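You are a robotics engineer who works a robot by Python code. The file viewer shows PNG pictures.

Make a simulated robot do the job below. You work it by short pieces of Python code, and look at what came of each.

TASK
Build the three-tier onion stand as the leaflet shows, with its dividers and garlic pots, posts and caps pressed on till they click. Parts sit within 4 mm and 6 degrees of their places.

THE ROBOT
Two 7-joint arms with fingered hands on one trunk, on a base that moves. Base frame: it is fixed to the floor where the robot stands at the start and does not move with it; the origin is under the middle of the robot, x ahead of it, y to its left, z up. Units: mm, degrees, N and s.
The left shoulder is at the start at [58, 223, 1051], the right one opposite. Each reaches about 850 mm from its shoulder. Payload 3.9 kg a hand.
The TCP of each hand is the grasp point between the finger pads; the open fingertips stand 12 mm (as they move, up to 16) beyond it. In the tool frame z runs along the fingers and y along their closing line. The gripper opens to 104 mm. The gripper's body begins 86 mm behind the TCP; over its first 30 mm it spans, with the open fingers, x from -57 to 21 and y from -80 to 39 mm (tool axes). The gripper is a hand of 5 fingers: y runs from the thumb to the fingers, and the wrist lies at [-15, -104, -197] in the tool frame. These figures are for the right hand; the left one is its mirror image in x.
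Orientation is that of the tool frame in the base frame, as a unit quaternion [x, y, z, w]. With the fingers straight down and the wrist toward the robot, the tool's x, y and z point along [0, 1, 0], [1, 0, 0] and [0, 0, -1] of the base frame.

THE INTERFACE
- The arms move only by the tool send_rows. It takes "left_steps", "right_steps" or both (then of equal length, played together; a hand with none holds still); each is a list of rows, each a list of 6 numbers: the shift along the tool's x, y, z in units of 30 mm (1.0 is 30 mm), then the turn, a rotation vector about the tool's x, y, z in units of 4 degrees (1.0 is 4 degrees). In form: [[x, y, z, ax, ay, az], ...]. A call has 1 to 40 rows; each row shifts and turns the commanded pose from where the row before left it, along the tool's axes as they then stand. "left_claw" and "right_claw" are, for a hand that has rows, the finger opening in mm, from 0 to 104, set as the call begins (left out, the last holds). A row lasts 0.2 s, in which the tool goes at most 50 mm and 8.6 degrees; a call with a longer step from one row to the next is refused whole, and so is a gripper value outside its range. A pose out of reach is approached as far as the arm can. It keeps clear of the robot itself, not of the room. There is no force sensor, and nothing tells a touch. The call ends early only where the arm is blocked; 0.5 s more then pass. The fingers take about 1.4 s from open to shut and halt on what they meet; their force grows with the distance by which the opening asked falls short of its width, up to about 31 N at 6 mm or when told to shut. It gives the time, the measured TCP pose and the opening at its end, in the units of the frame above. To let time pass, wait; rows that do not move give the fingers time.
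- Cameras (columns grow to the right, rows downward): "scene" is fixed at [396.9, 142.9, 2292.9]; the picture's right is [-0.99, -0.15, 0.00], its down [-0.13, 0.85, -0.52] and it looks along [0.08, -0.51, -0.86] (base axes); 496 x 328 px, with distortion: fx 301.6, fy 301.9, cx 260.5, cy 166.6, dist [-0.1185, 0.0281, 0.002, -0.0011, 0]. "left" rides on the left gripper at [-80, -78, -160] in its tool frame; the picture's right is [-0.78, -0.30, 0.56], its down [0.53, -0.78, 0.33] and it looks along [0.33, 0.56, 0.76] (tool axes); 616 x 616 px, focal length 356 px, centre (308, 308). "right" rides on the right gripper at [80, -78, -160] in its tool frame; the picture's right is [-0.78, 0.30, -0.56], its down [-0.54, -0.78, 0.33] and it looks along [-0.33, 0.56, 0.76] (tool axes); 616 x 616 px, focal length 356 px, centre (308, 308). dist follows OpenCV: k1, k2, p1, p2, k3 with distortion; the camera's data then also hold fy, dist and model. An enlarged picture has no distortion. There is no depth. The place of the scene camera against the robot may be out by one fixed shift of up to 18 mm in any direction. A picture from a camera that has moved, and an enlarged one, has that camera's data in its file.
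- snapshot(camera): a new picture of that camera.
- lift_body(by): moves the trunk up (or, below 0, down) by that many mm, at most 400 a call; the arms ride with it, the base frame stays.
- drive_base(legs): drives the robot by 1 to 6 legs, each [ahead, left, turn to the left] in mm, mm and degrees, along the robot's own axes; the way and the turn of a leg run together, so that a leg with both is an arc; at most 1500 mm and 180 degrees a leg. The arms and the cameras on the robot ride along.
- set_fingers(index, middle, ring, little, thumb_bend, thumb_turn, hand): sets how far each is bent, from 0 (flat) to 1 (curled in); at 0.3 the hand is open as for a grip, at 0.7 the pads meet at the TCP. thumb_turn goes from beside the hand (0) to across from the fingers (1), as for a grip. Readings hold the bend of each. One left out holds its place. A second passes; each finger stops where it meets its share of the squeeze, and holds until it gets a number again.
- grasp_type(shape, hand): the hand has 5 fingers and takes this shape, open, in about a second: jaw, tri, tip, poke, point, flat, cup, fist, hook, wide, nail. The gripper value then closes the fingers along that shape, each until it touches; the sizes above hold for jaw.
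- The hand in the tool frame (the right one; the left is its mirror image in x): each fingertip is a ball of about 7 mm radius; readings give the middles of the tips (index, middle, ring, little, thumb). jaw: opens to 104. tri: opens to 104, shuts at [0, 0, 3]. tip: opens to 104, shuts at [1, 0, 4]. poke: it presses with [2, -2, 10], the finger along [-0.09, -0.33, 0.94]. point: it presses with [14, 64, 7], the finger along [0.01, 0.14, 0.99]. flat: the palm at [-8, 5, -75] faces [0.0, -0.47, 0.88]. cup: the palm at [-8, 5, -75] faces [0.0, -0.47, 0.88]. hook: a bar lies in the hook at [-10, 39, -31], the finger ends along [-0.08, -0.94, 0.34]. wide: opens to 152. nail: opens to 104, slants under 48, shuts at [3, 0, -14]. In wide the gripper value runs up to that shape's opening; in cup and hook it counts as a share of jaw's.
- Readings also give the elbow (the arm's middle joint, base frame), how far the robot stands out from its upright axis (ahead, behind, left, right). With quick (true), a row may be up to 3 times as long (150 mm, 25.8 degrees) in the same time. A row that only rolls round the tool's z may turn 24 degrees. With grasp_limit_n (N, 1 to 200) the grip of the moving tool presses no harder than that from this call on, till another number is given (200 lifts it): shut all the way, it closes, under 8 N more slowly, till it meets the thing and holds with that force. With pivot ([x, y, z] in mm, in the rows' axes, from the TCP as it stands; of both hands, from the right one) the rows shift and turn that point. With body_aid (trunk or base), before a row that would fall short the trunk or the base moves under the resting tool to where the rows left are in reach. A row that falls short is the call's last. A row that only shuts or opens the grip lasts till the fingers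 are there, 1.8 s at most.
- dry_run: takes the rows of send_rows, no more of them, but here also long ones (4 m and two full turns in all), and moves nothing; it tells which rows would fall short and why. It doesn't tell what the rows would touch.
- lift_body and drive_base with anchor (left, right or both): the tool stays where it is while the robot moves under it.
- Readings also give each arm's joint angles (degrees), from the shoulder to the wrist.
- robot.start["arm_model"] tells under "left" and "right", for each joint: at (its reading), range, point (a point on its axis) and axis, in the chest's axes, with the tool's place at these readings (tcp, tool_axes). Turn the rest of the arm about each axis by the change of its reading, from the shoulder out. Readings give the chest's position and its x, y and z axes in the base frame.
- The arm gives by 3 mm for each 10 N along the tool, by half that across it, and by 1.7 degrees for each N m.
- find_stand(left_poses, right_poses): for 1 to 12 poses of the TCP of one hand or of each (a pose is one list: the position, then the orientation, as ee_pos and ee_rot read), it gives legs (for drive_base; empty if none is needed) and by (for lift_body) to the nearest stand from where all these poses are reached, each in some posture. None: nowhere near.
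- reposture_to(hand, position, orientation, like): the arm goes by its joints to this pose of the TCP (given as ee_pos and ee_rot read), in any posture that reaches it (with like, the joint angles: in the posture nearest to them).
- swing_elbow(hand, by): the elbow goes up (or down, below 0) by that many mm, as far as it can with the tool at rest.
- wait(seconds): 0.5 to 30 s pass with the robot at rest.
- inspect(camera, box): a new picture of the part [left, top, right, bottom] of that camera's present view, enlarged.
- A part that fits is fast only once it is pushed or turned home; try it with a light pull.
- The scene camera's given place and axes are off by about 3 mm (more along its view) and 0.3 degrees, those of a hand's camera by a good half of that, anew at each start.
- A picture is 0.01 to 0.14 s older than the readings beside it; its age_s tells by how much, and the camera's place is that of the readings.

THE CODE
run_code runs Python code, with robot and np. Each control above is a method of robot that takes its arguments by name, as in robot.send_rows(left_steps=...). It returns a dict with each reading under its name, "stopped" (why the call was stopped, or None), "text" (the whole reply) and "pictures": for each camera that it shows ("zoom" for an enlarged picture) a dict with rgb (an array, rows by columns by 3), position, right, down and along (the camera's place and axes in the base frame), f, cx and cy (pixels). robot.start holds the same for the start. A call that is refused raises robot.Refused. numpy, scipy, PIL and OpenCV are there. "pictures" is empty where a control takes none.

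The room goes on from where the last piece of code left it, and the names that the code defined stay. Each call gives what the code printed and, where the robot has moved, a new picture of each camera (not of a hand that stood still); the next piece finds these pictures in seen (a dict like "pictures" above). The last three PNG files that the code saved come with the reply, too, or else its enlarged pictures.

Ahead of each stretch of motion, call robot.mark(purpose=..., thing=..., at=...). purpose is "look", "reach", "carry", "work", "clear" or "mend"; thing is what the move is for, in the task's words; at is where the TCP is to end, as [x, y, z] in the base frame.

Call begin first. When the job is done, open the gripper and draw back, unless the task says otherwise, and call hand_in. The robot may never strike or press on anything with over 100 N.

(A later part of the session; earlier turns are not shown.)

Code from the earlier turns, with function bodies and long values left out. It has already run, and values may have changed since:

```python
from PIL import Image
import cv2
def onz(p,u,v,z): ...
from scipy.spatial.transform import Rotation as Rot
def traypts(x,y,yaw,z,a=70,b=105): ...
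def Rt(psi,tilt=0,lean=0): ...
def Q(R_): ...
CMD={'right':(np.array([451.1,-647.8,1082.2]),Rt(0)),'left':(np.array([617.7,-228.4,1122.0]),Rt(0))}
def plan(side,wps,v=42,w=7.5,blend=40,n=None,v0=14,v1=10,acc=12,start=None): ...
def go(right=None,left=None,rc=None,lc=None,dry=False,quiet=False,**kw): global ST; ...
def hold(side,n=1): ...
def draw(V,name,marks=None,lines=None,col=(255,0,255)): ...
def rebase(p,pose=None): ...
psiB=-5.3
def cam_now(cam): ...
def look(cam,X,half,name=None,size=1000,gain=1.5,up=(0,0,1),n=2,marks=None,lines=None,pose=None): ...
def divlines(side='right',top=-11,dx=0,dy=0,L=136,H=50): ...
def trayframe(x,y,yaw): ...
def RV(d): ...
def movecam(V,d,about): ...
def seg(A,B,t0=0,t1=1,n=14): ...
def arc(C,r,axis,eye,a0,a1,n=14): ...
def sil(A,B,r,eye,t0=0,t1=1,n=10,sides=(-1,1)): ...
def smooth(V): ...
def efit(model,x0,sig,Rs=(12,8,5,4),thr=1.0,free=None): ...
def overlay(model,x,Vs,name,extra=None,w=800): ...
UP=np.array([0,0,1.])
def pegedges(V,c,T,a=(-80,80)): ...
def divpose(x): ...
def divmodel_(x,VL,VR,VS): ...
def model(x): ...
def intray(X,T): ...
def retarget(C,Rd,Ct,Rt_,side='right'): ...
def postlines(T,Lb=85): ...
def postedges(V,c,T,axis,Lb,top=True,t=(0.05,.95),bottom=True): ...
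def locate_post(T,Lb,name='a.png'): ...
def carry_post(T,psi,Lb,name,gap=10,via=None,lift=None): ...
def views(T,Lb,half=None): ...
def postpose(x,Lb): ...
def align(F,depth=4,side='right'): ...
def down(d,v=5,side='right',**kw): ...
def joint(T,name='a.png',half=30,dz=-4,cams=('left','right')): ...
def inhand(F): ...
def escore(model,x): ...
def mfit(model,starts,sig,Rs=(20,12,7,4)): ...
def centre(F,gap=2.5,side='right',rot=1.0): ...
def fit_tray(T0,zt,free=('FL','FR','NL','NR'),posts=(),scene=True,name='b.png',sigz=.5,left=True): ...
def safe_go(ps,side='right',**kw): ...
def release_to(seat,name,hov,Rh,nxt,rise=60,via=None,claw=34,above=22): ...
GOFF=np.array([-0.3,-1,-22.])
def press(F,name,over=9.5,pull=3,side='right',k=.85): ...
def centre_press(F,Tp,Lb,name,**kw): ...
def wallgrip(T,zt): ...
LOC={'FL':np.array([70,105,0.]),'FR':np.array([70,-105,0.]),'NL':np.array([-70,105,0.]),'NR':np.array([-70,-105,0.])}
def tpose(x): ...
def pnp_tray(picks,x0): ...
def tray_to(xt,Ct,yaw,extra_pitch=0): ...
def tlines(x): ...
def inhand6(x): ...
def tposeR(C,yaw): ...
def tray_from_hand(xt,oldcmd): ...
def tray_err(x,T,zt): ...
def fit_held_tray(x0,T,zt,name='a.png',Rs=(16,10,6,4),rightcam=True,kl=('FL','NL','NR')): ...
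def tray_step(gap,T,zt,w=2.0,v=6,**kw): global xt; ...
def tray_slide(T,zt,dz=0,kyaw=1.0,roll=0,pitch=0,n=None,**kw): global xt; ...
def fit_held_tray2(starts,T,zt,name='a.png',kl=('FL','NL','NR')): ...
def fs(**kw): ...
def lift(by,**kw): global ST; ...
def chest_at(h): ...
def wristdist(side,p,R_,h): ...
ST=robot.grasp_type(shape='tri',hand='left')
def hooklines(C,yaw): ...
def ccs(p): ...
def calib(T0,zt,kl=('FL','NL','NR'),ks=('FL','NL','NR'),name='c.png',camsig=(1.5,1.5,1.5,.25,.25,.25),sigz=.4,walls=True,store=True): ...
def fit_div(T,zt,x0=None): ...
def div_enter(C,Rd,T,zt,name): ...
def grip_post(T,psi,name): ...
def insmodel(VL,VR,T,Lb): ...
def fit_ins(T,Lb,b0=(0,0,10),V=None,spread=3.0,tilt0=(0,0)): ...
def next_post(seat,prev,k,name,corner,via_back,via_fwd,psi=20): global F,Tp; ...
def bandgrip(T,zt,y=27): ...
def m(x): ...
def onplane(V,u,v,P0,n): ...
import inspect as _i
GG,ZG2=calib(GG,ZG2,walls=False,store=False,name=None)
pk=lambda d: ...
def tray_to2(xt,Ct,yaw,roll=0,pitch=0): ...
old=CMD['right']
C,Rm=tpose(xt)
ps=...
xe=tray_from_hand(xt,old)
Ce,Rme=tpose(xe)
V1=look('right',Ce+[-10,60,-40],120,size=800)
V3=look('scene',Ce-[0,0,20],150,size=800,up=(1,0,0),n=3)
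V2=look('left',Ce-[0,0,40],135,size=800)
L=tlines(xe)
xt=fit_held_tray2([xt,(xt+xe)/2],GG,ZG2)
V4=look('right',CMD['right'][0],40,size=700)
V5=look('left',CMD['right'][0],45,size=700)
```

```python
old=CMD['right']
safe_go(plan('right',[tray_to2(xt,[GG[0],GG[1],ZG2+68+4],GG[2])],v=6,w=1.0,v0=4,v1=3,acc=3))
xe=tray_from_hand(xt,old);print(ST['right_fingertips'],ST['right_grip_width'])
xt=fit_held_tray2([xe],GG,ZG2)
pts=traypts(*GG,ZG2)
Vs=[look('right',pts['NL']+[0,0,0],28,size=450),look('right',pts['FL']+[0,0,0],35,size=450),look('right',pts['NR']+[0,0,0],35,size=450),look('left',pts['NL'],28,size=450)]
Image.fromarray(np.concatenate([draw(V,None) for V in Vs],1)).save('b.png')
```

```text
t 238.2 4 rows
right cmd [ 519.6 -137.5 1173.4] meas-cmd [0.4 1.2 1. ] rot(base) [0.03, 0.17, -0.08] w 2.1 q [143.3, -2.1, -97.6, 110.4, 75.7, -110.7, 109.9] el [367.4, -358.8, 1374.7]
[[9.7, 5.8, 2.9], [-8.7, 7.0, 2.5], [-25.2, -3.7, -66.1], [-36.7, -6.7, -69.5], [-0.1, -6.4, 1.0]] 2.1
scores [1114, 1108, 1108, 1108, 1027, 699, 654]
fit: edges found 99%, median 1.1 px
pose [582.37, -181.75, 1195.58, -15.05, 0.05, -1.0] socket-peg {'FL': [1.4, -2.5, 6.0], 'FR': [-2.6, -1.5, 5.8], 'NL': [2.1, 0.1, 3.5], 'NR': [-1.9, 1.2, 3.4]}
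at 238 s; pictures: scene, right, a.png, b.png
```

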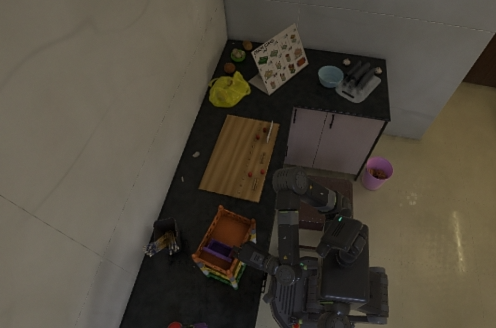

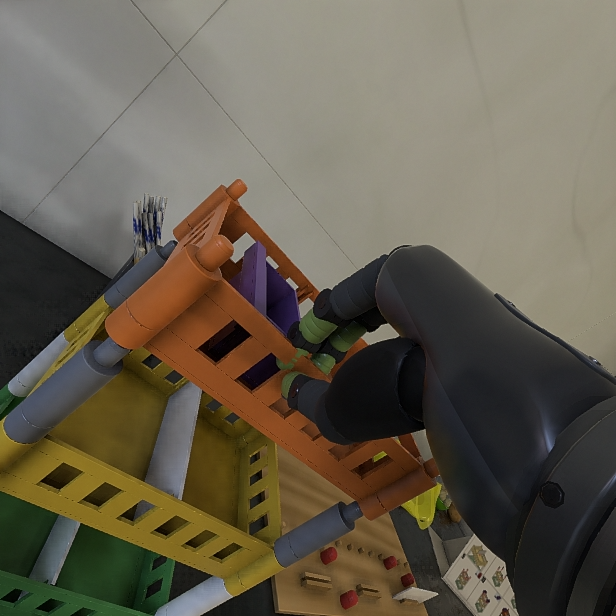

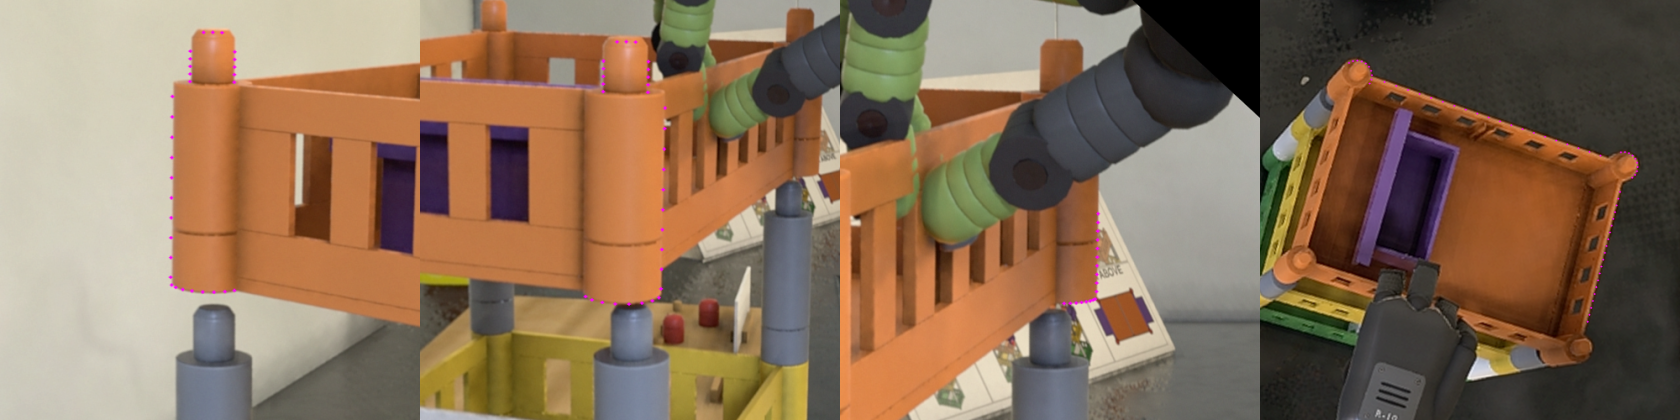

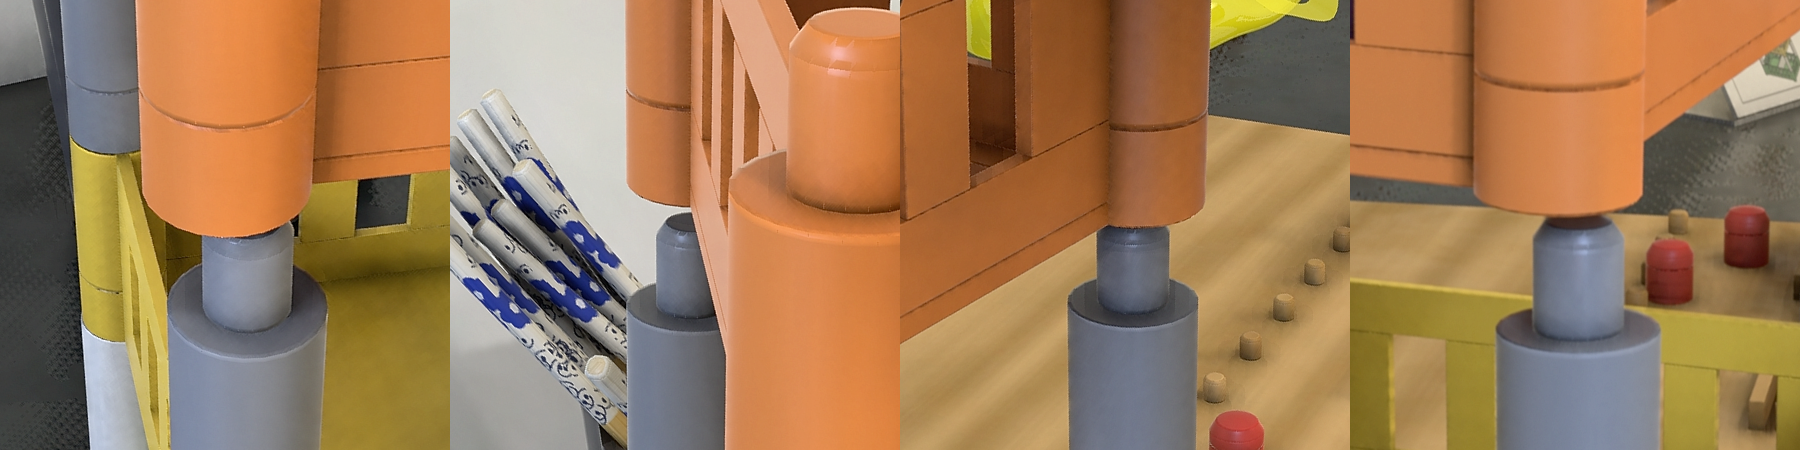

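```python
def offs(obs,T,zt):
    pts=traypts(*T,zt);A=[];b=[]
    for cam,k,o in obs:
        e=ccs(rebase(cam_now(cam),None))['position'];d=pts[k]-e;rt=np.cross(d,UP);rt/=np.linalg.norm(rt);r=pts[k][:2]-np.array(T[:2])
        A.append([rt[0],rt[1],np.radians(1)*(rt[1]*r[0]-rt[0]*r[1])]);b.append(o)
    A=np.array(A);x=np.linalg.lstsq(A,b,rcond=None)[0];print('dx dy dyaw',x.round(2),'res',(A@x-b).round(2))
    for k in pts:
        r=pts[k][:2]-np.array(T[:2]);print(k,x[:2]+np.radians(x[2])*np.array([-r[1],r[0]]))
    return x
d=offs([('right','NL',-2.5),('right','FL',0),('right','NR',1.2),('left','NL',-2.5),('left','FL',-1.3),('left','NR',2.4)],GG,ZG2)
```

```text
dx dy dyaw [-0.3  1.2 -1.2] res [-0.3  0.2 -0.2  0.1  0.3 -0.1]
FL [ 1.5 -0.8]
FR [-2.9  0.3]
NL [2.2 2.1]
NR [-2.1  3.2]
at 238 s; pictures: none, as the robot has not moved
```

```python
C,Rm=tpose(xt);S=C-68*Rm[:,2]
xt[0]+=GG[0]+d[0]-S[0];xt[1]+=GG[1]+d[1]-S[1];xt[3]=GG[2]+d[2]
old=CMD['right']
safe_go([tray_to2(xt,[GG[0],GG[1],ZG2+68+z],GG[2],0,p_) for z,p_ in((3.5,-.6),(2,-.3),(-1,-.2),(-4.5,-.2))])
xe=tray_from_hand(xt,old);print(ST['right_fingertips'],ST['right_grip_width'])
xt=fit_held_tray2([xe,xt],GG,ZG2)
Vs=[look('right',pts['NL']+[0,0,0],28,size=450),look('right',pts['FL']+[0,0,0],35,size=450),look('right',pts['NR']+[0,0,0],35,size=450),look('left',pts['NL'],28,size=450)]
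Image.fromarray(np.concatenate([draw(V,None) for V in Vs],1)).save('b.png')
```

```text
t 239.4 4 rows
right cmd [ 519.9 -140.3 1165.2] meas-cmd [1.2 0.1 0.4] rot(base) [0.01, -0.07, 0.19] w 1.2 q [144.6, -1.2, -99.3, 112.3, 76.5, -107.6, 110.8] el [361.5, -361.1, 1377.9]
[[9.7, 5.8, 2.9], [-8.7, 7.0, 2.5], [-25.2, -3.7, -66.1], [-36.7, -6.7, -69.5], [0.2, -6.8, 1.0]] 1.2
scores [1109, 1107, 1106, 1105, 942, 917, 848, 714]
fit: edges found 93%, median 0.9 px
pose [583.92, -184.68, 1186.64, -13.84, 1.45, 0.04] socket-peg {'FL': [0.3, -1.6, -1.7], 'FR': [0.7, -1.6, -7.0], 'NL': [0.3, -1.8, -1.6], 'NR': [0.6, -1.8, -6.9]}
at 239 s; pictures: scene, right, a.png, b.png
```

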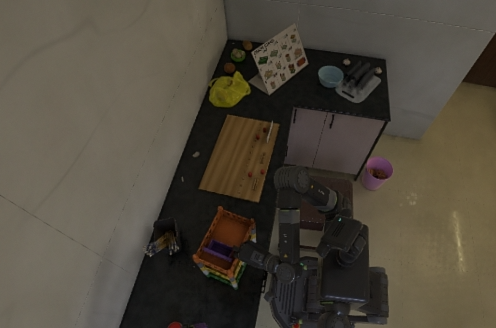

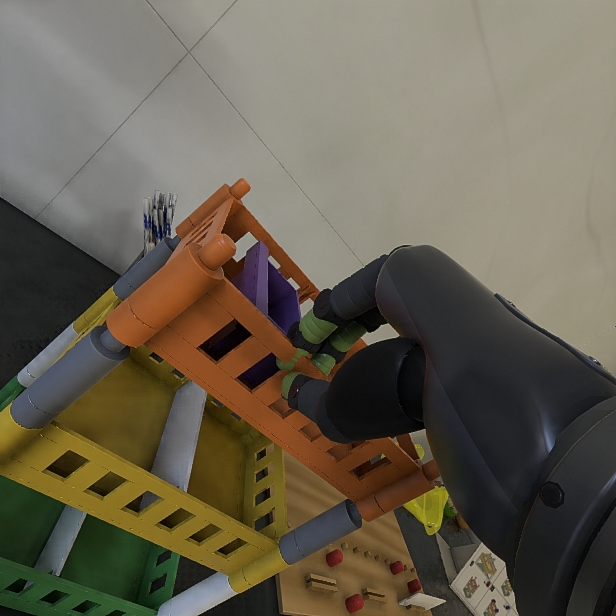

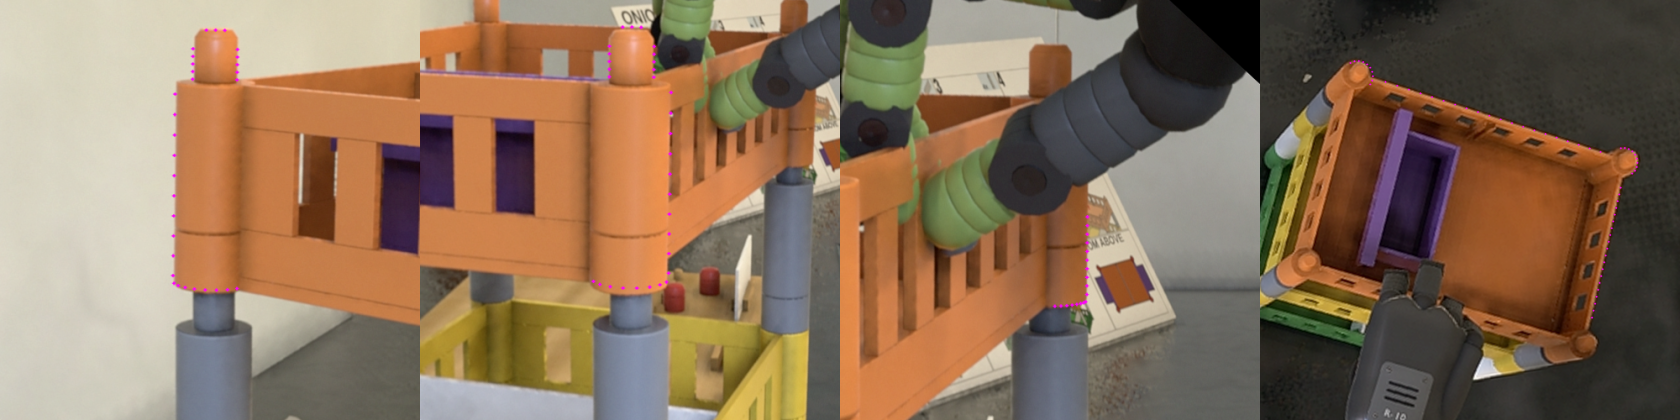

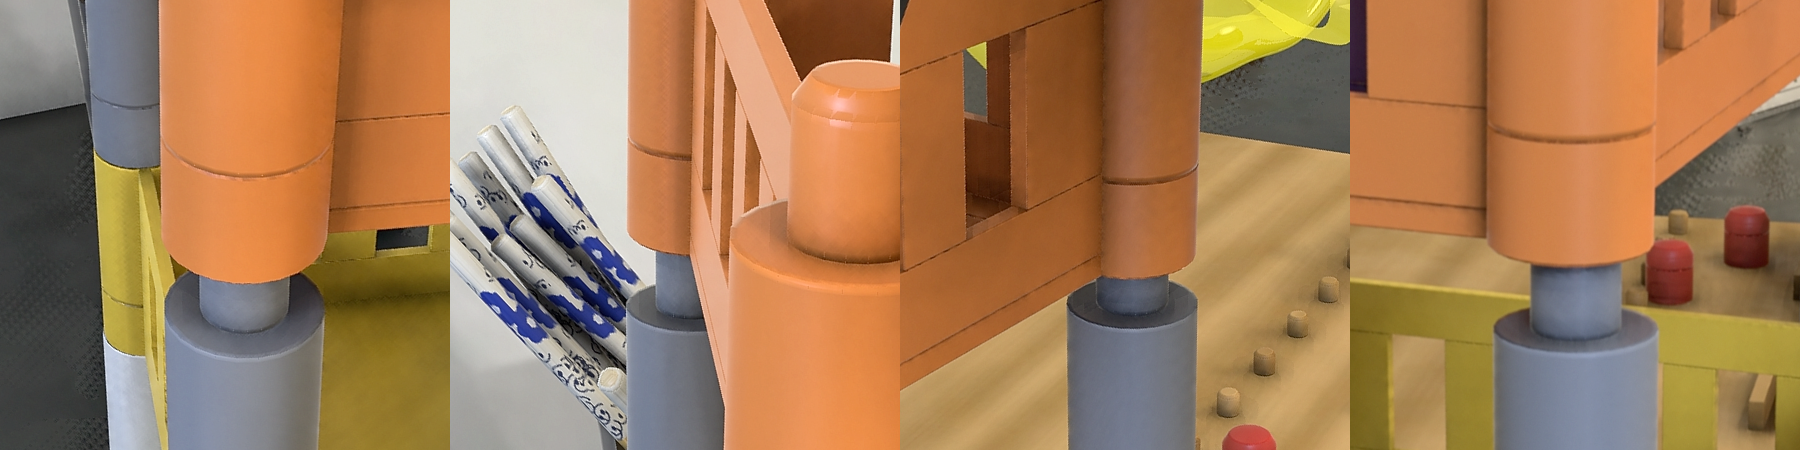

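```python
old=CMD['right'];p,R_=old
Rz=Rot.from_euler('z',GG[2],degrees=True).as_matrix();Dr=Rz@RV([-.7,0,0])@Rz.T
safe_go(plan('right',[(p+[-.3,-.2,-11.5],Dr@R_)],v=4.5,w=1,v0=4,v1=3,acc=3))
ZO=ZG2+54
Vs=[look('right',pts['NL']+[0,0,-8],28,size=360),look('right',pts['FL']+[0,0,-8],35,size=360),look('right',pts['NR']+[0,0,-8],35,size=360),look('left',pts['NL']+[0,0,-8],28,size=360),look('left',pts['FL']+[0,0,-8],28,size=360)]
Image.fromarray(np.concatenate([draw(V,None) for V in Vs],1)).save('b.png');print(ST['right_fingertips'])
V=look('scene',[GG[0],GG[1],ZO-20],150,'a.png',size=900,up=(1,0,0),n=3)
```

```text
t 240.5 3 rows
right cmd [ 519.6 -140.5 1153.7] meas-cmd [0.  0.3 1.8] rot(base) [-0.07, 0.15, -0.01] w 1.5 q [143.6, -2.0, -99.9, 112.7, 76.3, -107.8, 111.7] el [361.1, -358.3, 1378.4]
[[9.7, 5.8, 2.9], [-9.5, 7.2, 4.0], [-25.2, -3.7, -66.1], [-36.7, -6.7, -69.5], [-0.4, -5.6, 2.2]]
at 240 s; pictures: scene, right, b.png, a.png
```

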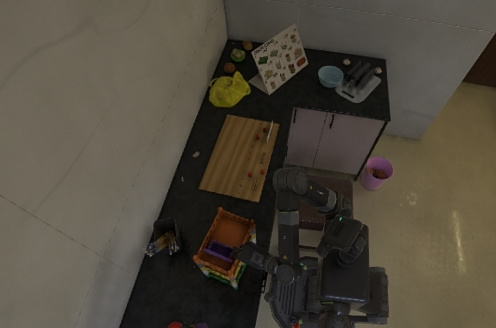

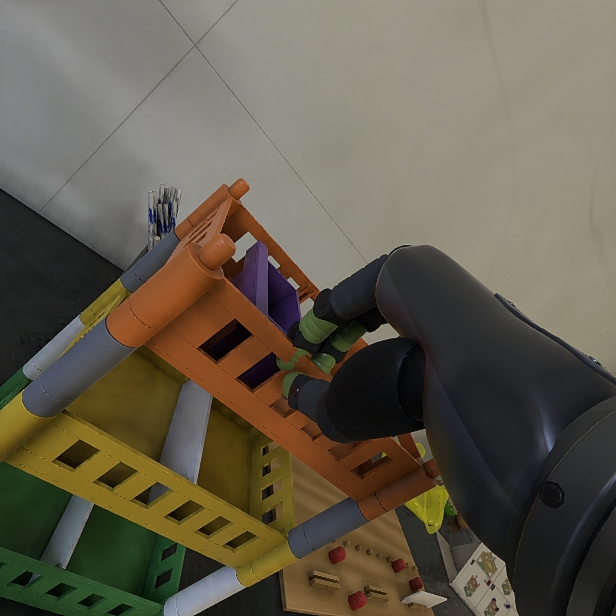

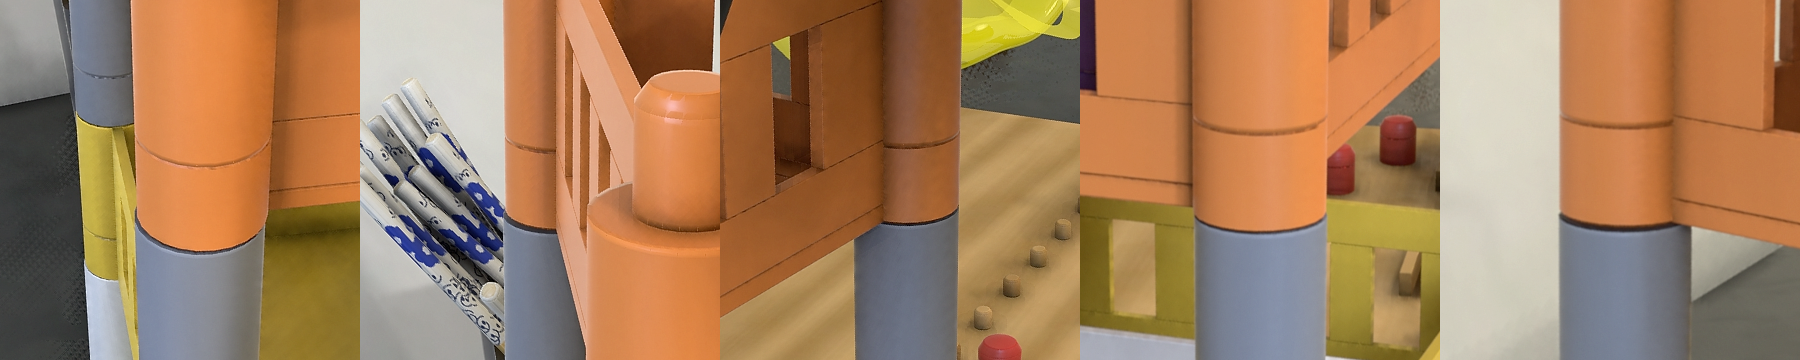

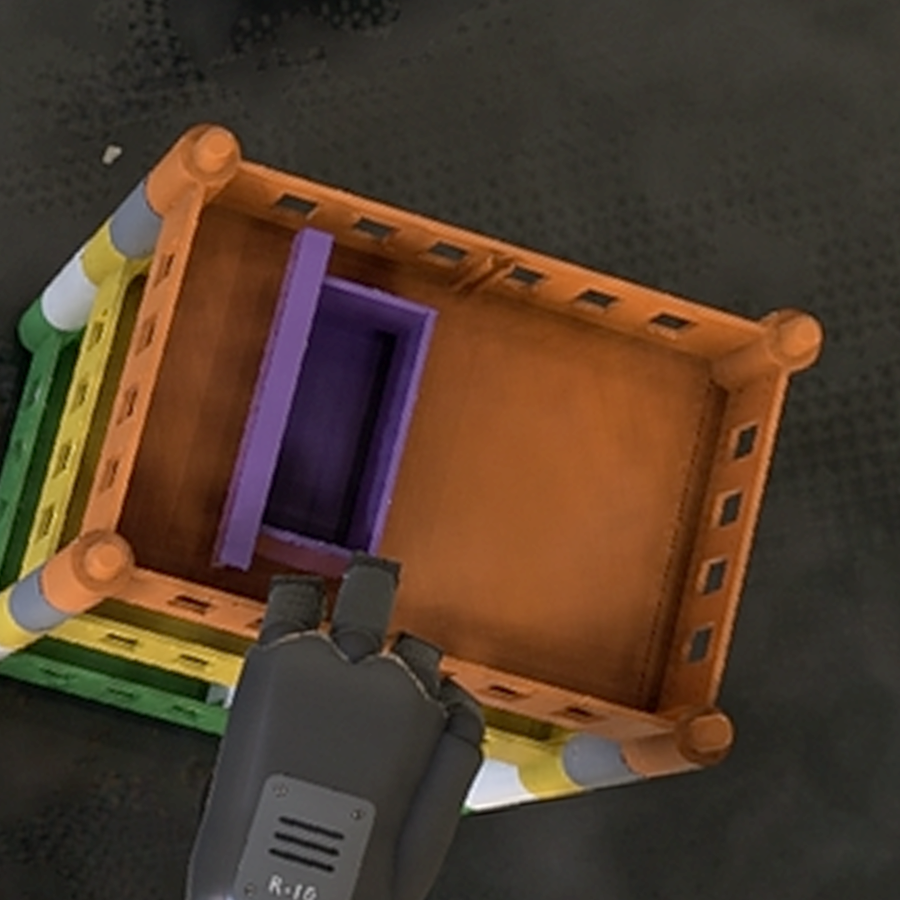

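```python
p,R_=CMD['right']
D3=np.array([502,-929,907.3]);hov=D3+[0,0,30];Rh=Rt(psiB)
wps=[(p+[-2,0,66],R_),(np.array([505,-400,1210.]),Rt(-8,20)),(hov+[0,0,40],Rh),(hov,Rh)]
ps=plan('right',wps,blend=[32,90,38],v0=12)
print([q[0].round(0).tolist() for q in ps]);go(right=ps,dry=True)
V=look('scene',[530,-920,880],90,'a.png',size=900,up=(1,0,0),n=3,marks=[D3,[567.5,-895,883.5],[535,-955,883.5]])
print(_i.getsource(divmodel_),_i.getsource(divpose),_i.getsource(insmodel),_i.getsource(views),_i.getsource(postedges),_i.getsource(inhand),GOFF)
```

```text
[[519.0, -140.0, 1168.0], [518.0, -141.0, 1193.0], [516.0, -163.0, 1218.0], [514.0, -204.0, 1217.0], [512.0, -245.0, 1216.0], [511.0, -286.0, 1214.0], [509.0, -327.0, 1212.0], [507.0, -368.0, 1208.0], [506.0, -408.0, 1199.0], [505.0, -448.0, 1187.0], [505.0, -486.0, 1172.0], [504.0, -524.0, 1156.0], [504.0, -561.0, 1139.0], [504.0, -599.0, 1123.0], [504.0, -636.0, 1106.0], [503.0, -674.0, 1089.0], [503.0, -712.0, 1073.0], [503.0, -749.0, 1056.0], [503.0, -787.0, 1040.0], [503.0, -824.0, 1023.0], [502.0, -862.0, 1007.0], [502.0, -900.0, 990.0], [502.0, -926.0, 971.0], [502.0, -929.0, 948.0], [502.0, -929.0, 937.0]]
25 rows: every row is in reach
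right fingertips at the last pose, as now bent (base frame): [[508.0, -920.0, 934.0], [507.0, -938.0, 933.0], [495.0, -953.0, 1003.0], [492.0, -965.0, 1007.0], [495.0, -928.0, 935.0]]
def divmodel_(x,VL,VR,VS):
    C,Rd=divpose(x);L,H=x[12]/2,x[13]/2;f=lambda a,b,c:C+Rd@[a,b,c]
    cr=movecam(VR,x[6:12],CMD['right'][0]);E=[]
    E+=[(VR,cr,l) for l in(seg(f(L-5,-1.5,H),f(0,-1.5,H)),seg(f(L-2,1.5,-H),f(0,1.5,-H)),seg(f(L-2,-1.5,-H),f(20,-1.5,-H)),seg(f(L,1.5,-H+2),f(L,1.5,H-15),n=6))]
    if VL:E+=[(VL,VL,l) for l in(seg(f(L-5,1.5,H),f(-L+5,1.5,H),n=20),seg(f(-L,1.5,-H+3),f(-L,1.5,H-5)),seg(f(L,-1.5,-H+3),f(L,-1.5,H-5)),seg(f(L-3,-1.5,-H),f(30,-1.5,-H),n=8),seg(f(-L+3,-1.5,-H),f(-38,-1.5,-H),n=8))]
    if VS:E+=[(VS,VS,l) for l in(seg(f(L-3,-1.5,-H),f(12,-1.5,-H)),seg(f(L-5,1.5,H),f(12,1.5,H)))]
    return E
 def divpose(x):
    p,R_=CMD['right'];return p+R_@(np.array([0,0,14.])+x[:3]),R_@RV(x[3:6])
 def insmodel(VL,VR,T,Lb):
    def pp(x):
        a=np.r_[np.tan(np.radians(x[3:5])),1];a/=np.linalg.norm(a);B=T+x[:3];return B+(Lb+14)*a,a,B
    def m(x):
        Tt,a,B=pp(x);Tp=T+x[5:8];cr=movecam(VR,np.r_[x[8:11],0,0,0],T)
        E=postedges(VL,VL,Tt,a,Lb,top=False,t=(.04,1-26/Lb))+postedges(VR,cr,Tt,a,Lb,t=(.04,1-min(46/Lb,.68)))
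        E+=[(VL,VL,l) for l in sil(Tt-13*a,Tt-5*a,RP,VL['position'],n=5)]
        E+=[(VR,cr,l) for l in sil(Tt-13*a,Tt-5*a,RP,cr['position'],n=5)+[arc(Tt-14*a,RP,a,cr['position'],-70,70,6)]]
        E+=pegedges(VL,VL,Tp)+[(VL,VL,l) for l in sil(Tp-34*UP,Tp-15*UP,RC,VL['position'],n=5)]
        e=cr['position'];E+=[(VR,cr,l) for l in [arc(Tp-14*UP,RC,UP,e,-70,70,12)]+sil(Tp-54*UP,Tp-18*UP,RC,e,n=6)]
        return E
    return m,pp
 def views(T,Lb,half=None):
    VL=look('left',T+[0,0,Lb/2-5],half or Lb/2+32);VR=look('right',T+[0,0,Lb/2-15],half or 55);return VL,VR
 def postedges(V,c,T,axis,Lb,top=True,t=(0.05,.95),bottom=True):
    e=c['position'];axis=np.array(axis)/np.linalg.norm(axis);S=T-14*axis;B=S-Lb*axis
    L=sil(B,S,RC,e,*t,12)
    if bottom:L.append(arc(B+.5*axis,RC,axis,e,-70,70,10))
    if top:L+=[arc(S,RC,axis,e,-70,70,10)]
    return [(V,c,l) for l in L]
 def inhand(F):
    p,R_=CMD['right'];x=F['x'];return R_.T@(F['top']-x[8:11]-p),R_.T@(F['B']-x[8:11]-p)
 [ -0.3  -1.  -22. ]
at 240 s; pictures: scene, a.png
```

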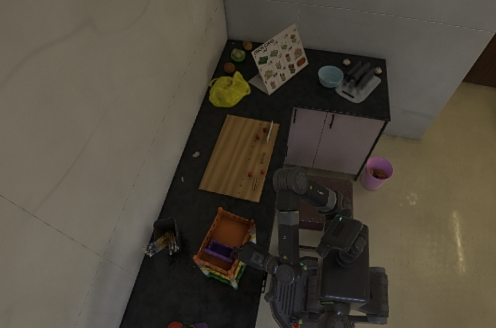

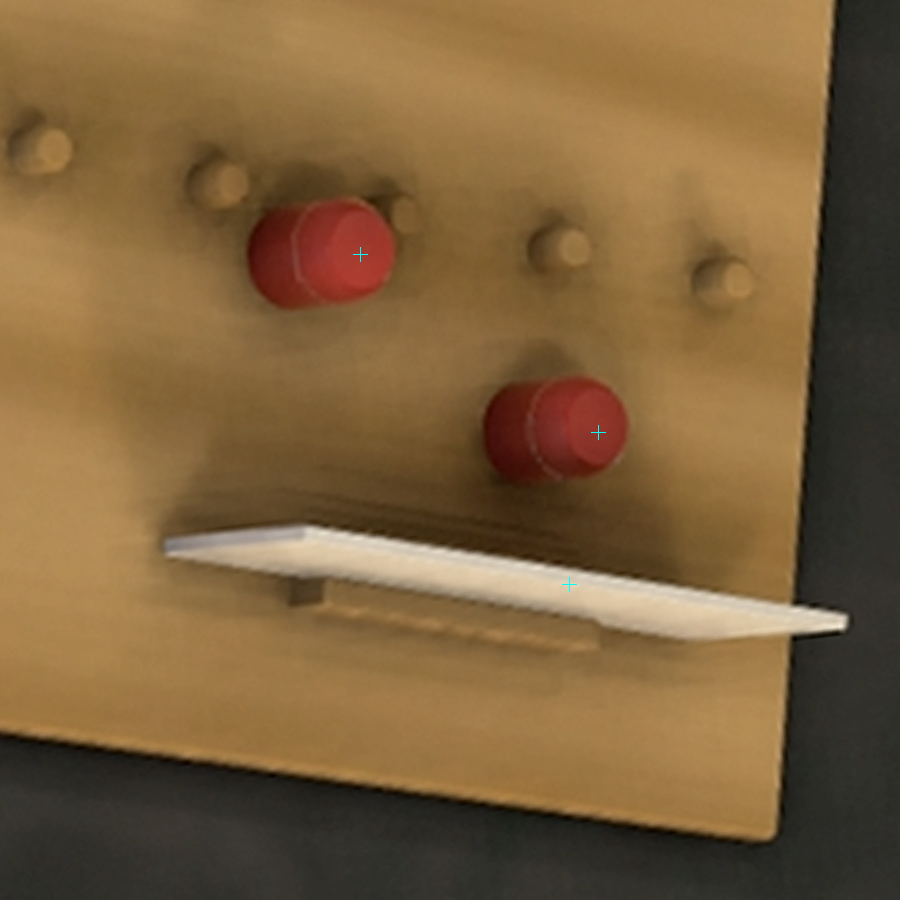

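```python
a_,b_=onz(V,305,530,907.3),onz(V,847,621,907.3);print(a_,b_,np.linalg.norm(a_-b_),np.degrees(np.arctan2(*(a_-b_)[[1,0]]))-90)
D3=(a_+b_)/2;hov=D3+[0,0,30]
robot.mark(purpose='clear',thing='orange tray',at=(p+[-2,0,60]).round(1).tolist())
go(right=hold('right'),rc=17,quiet=True);print(ST['right_fingertips'])
Vs=[look('right',CMD['right'][0],45,size=600),look('scene',[GG[0],GG[1],ZO-20],150,size=600,up=(1,0,0),n=3)]
Image.fromarray(np.concatenate([draw(V,None) for V in Vs],1)).save('b.png')
```

```text
[ 510.2 -864.   907.3] [  497.3 -1000.3   907.3] 136.95526892243404 -5.39051062390169
[[8.9, 14.9, 4.0], [-8.1, 14.1, 3.1], [-24.9, -7.4, -56.3], [-36.8, -7.9, -62.6], [-0.1, -16.8, 2.6]]
at 242 s; pictures: scene, right, b.png
```

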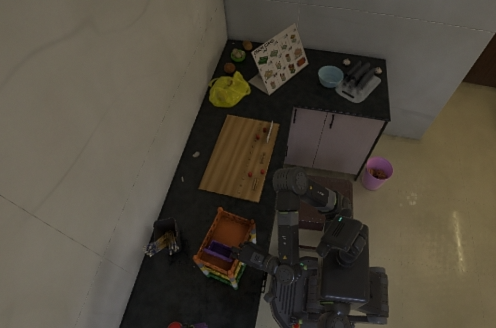

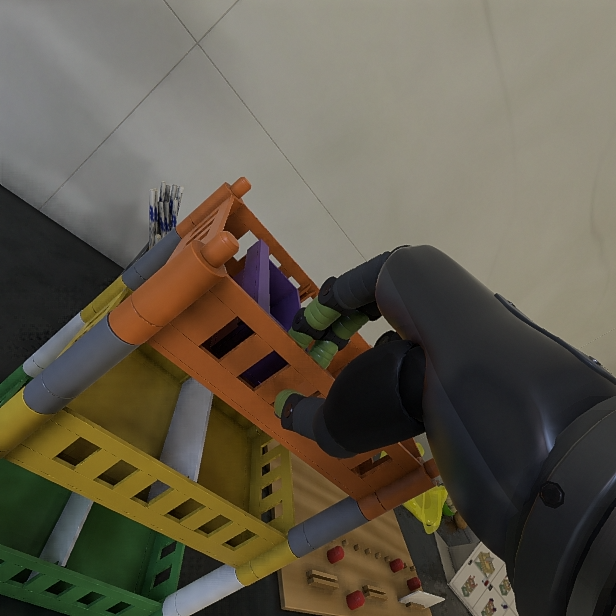

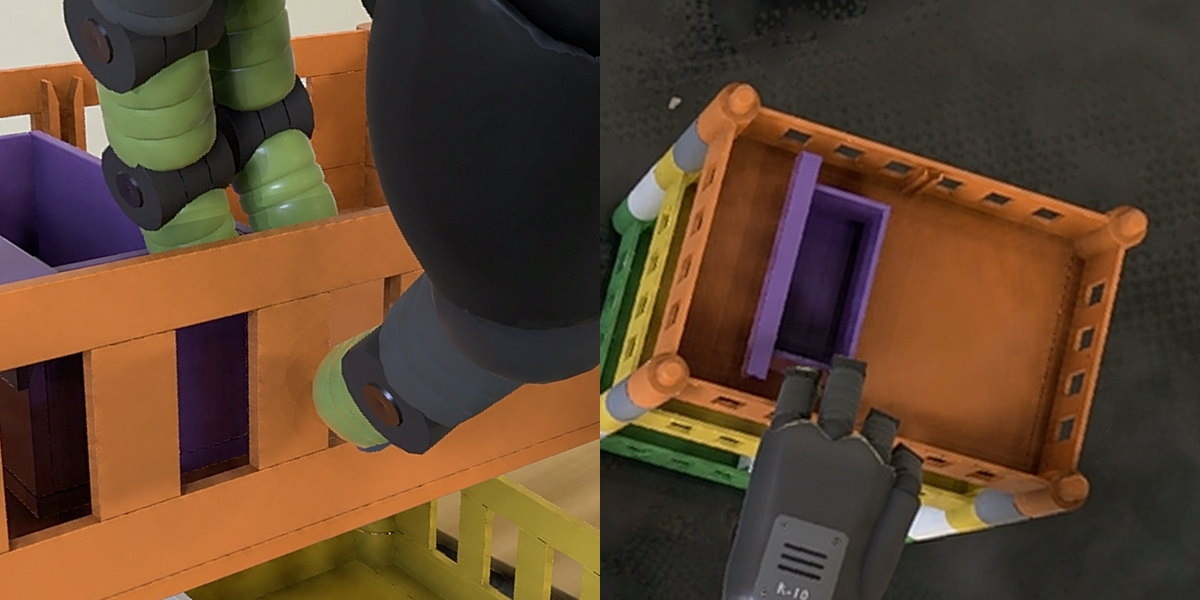

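```python
p,R_=CMD['right'];Rh=Rt(-5.35)
robot.mark(purpose='reach',thing='divider',at=(D3-[0,0,7]).round(1).tolist())
wps=[(p+[-1,0,68],R_),(np.array([505,-400,1210.]),Rt(-8,20)),(hov+[0,0,40],Rh),(hov,Rh)]
safe_go(plan('right',wps,blend=[30,90,38],v0=12))
dl=[[D3+Rh@[a,y,z] for a,z in((-68,0),(68,0),(68,50),(-68,50),(-68,0))] for y in(-1.5,1.5)]
V=look('right',D3+[0,20,-15],70,'a.png',size=900,lines=dl)
V3=look('scene',[GG[0],GG[1],ZO-20],150,'b.png',size=900,up=(1,0,0),n=3)
```

```text
t 248.1 25 rows
right cmd [ 503.7 -932.2  937.3] meas-cmd [-2.3  0.2  0.3] rot(base) [0.25, 0.23, -0.08] w 16.5 q [119.1, 85.8, -118.0, 42.7, 118.7, -61.1, -44.8] el [191.8, -711.2, 1140.3]
at 248 s; pictures: scene, right, a.png, b.png
```

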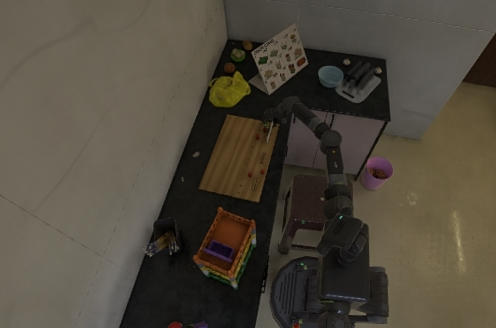

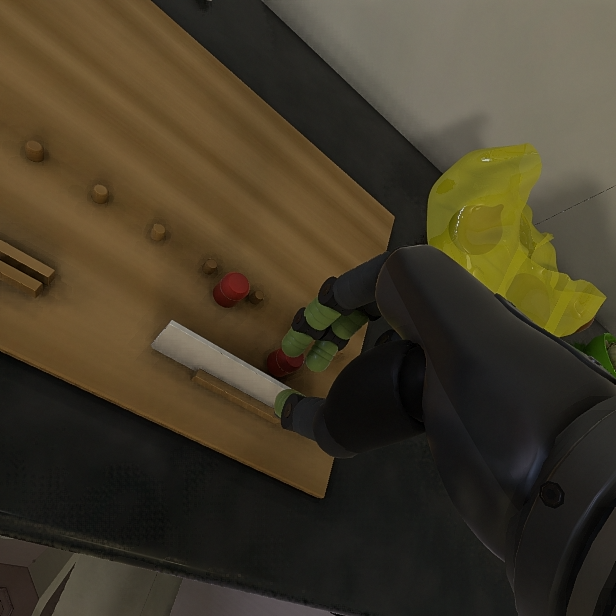

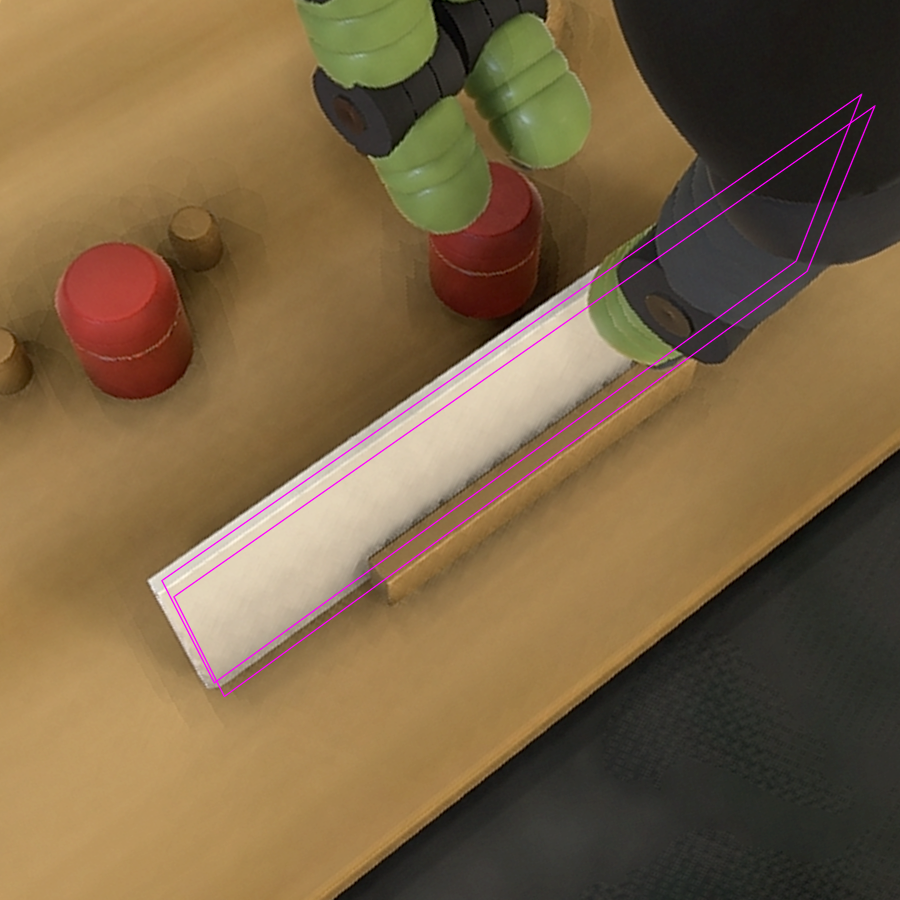

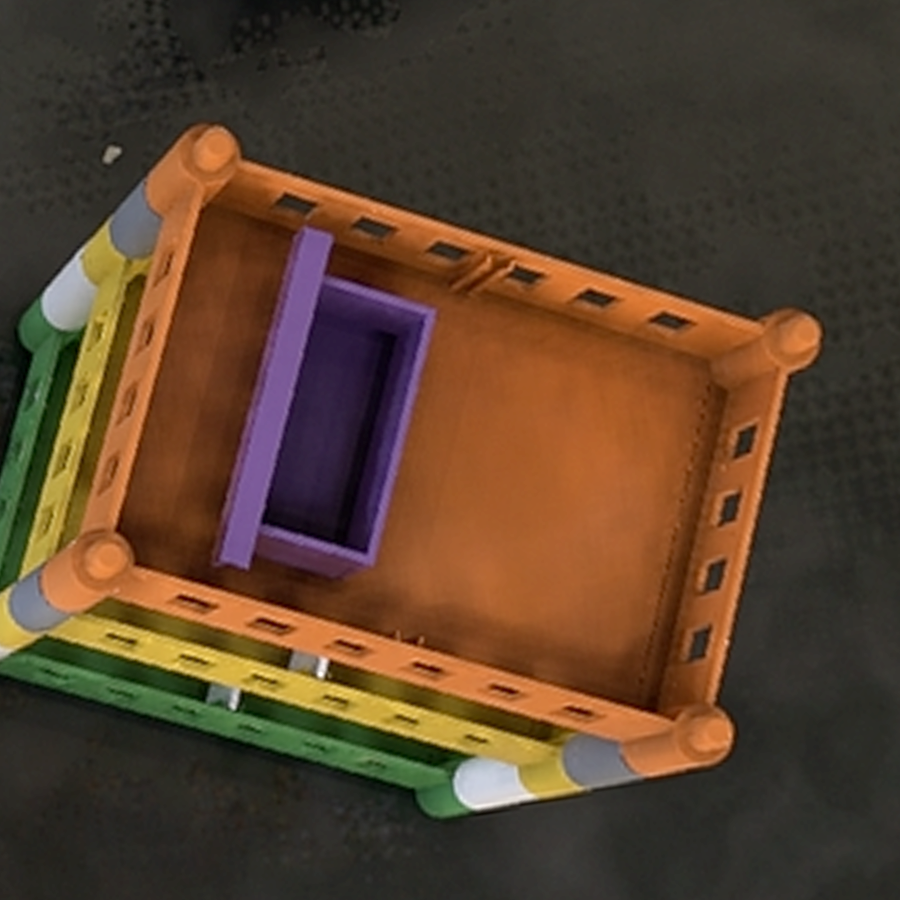

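```python
e1=onz(V,154,587,907.3);e2=onz(V,585,278,907.3);print(e1,e2,np.degrees(np.arctan2(*(e1-e2)[[1,0]]))-90)
u=np.array([np.cos(np.radians(84.65)),np.sin(np.radians(84.65)),0]);D3r=e1-68*u;print('centre',D3r)
print('caps',onz(V,118,283,883.5),onz(V,487,200,883.5))
GO,ZO=calib(GG,ZG2+54,walls=True,store=False,name='b.png');print(GO,ZO)
fO=trayframe(*GO);zb=ZO-68
for nm,uv,z in(('rim far',(436,311),zb+46),('rim near',(372,562),zb+46),('hook far L',(305,230),zb+49.2),('hook far R',(333,237),zb+49.2),('hook near L',(220,562),zb+49.2),('hook near R',(248,568),zb+49.2),('rib far',(497,265),zb+50),('rib near',(412,640),zb+50)):
    print(nm,intray(onz(V3,*uv,z),np.array(GO)))
```

```text
[ 511.6 -863.2  907.3] [ 505.5 -942.2  907.3] -4.428276009302181
centre [ 505.3 -930.9  907.3]
caps [ 568.9 -895.6  883.5] [ 537.6 -953.3  883.5]
scores [923, 923, 922, 922, 922]
fit: edges found 99%, median 0.6 px
stand [0.62, -0.65, 0.07, 0.31] left cam [-0.68, 0.07, -0.77, -0.09, -0.09, 0.04]
[np.float64(584.4263533871656), np.float64(-181.95117661571712), np.float64(-13.851008335598632)] 1177.2248930439773
rim far [  44.1   16.1 1155.2]
rim near [ -44.3   16.8 1155.2]
hook far L [  56.6   66.7 1158.4]
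hook far R [  57.1   57.  1158.4]
hook near L [ -59.    66.8 1158.4]
hook near R [ -58.3   57.3 1158.4]
rib far [  64.7    0.3 1159.2]
rib near [ -66.4   -1.6 1159.2]
at 248 s; pictures: b.png
```

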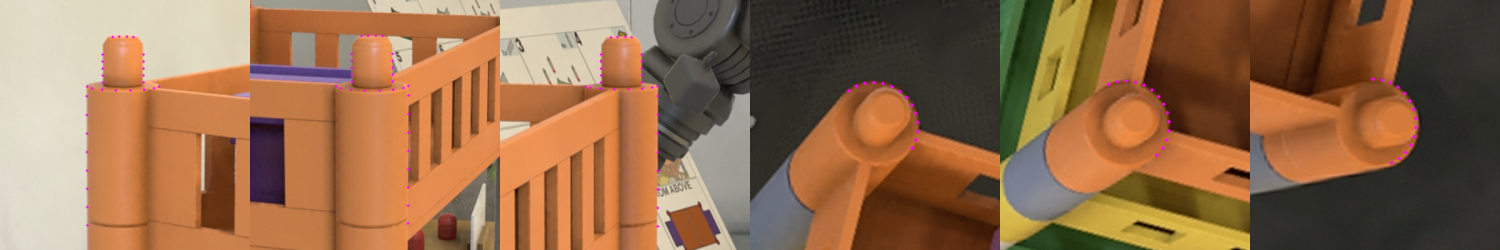

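```python
Rh=Rt(-5.1);pg=D3r+[0,0,-7.5]
robot.mark(purpose='reach',thing='divider',at=pg.round(1).tolist())
safe_go(plan('right',[(pg,Rh)],v=16,v0=8,v1=5),rc=24)
V1=look('right',pg+[0,10,-10],55,size=600)
r=go(right=hold('right'),rc=0,grasp_limit_n=15,quiet=True);print(r['right_grip_width'],r['right_fingertips'])
V2=look('right',pg+[0,10,-10],55,size=600)
Image.fromarray(np.concatenate([draw(V,None,lines=divlines(top=-7.5)) for V in (V1,V2)],1)).save('a.png')
```

```text
t 249.2 4 rows
right cmd [ 505.3 -930.9  899.8] meas-cmd [-1.6  0.1 -0.5] rot(base) [0.25, 0.23, -0.33] w 23.0 q [110.9, 84.9, -119.7, 42.0, 127.9, -55.3, -48.8] el [196.2, -714.2, 1137.7]
0.0 [[9.7, 6.2, 5.1], [-9.2, 7.0, 3.1], [-24.7, -7.2, -56.1], [-36.5, -8.6, -62.6], [0.2, -6.7, 2.8]]
at 251 s; pictures: scene, right, a.png
```

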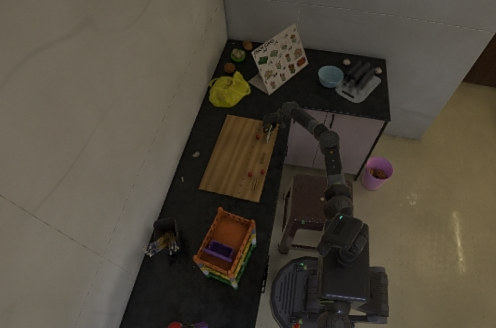

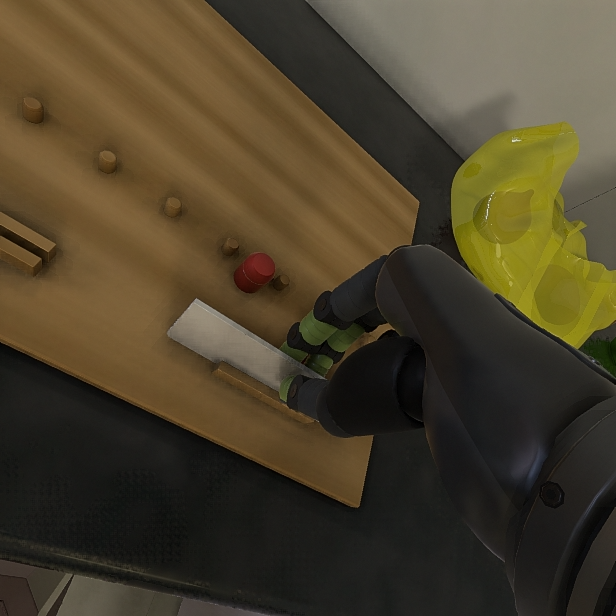

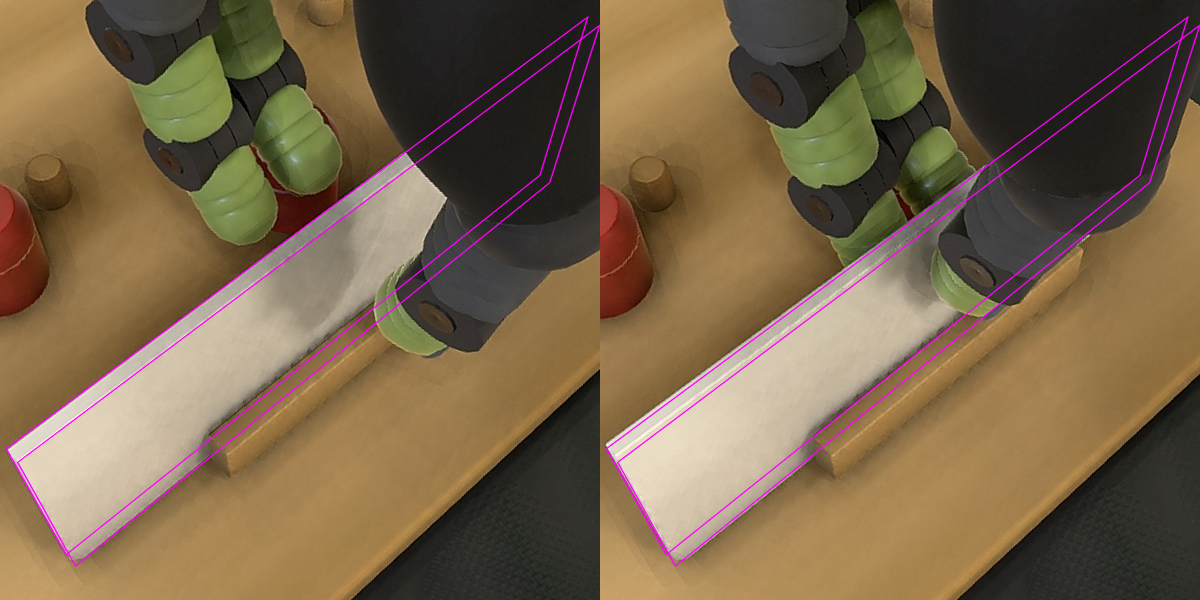

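```python
GO,ZO=calib(GO,ZO,walls=True,store=True,name=None)
p,R_=CMD['right'];Rp=Rt(GO[2]+90);hv=np.array([GO[0],GO[1],ZO-14+13+42.5])
wps=[(p+[0,0,75],R_),(np.array([550,-470,1250.]),Rt(50)),(hv+[0,-10,28],Rp),(hv,Rp)]
ps=plan('right',wps,blend=[40,110,28],v0=9,v1=7)
print([q[0].round(0).tolist() for q in ps])
r=go(right=ps,dry=True)
if 'every row' in r['text']:
    robot.mark(purpose='carry',thing='divider',at=(hv-[0,0,54]).round(1).tolist())
    go(right=ps);print(ST['right_fingertips'])
    VL=look('left',hv+[0,0,-30],110,size=750);VR=look('right',hv+[-30,5,-35],75,size=750)
    Image.fromarray(np.concatenate([draw(V,None,lines=divlines(top=-7.5)) for V in (VL,VR)],1)).save('a.png')
```

```text
scores [938, 938, 938, 937, 936]
fit: edges found 99%, median 0.9 px
stand [-0.08, 0.06, -0.01, 0.31] left cam [-0.67, 0.38, -0.7, -0.11, -0.11, 0.02]
[[505.0, -931.0, 912.0], [505.0, -931.0, 935.0], [506.0, -924.0, 969.0], [509.0, -897.0, 995.0], [512.0, -862.0, 1016.0], [515.0, -827.0, 1037.0], [519.0, -792.0, 1058.0], [522.0, -757.0, 1079.0], [526.0, -722.0, 1100.0], [529.0, -686.0, 1121.0], [532.0, -651.0, 1142.0], [536.0, -616.0, 1163.0], [539.0, -581.0, 1184.0], [543.0, -546.0, 1204.0], [547.0, -509.0, 1221.0], [551.0, -470.0, 1235.0], [555.0, -430.0, 1244.0], [560.0, -389.0, 1248.0], [565.0, -349.0, 1249.0], [570.0, -308.0, 1248.0], [575.0, -267.0, 1248.0], [580.0, -227.0, 1247.0], [584.0, -196.0, 1245.0], [584.0, -185.0, 1228.0], [584.0, -182.0, 1219.0]]
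25 rows: every row is in reach
right fingertips at the last pose, as now bent (base frame): [[577.0, -174.0, 1214.0], [595.0, -177.0, 1215.0], [607.0, -194.0, 1276.0], [618.0, -198.0, 1282.0], [583.0, -188.0, 1216.0]]
t 256.9 25 rows
right cmd [ 584.3 -181.9 1219. ] meas-cmd [-0.7 -0.3  1.7] rot(base) [-0.21, 0.14, -0.14] w 0.0 q [129.4, 25.6, -91.2, 76.4, 131.2, -75.4, -19.7] el [398.7, -512.6, 1306.8]
[[10.5, 6.0, 3.9], [-7.4, 7.0, 2.7], [-24.3, -4.0, -65.2], [-37.3, -5.5, -70.0], [0.2, -6.1, 2.7]]
at 257 s; pictures: scene, right, a.png
```

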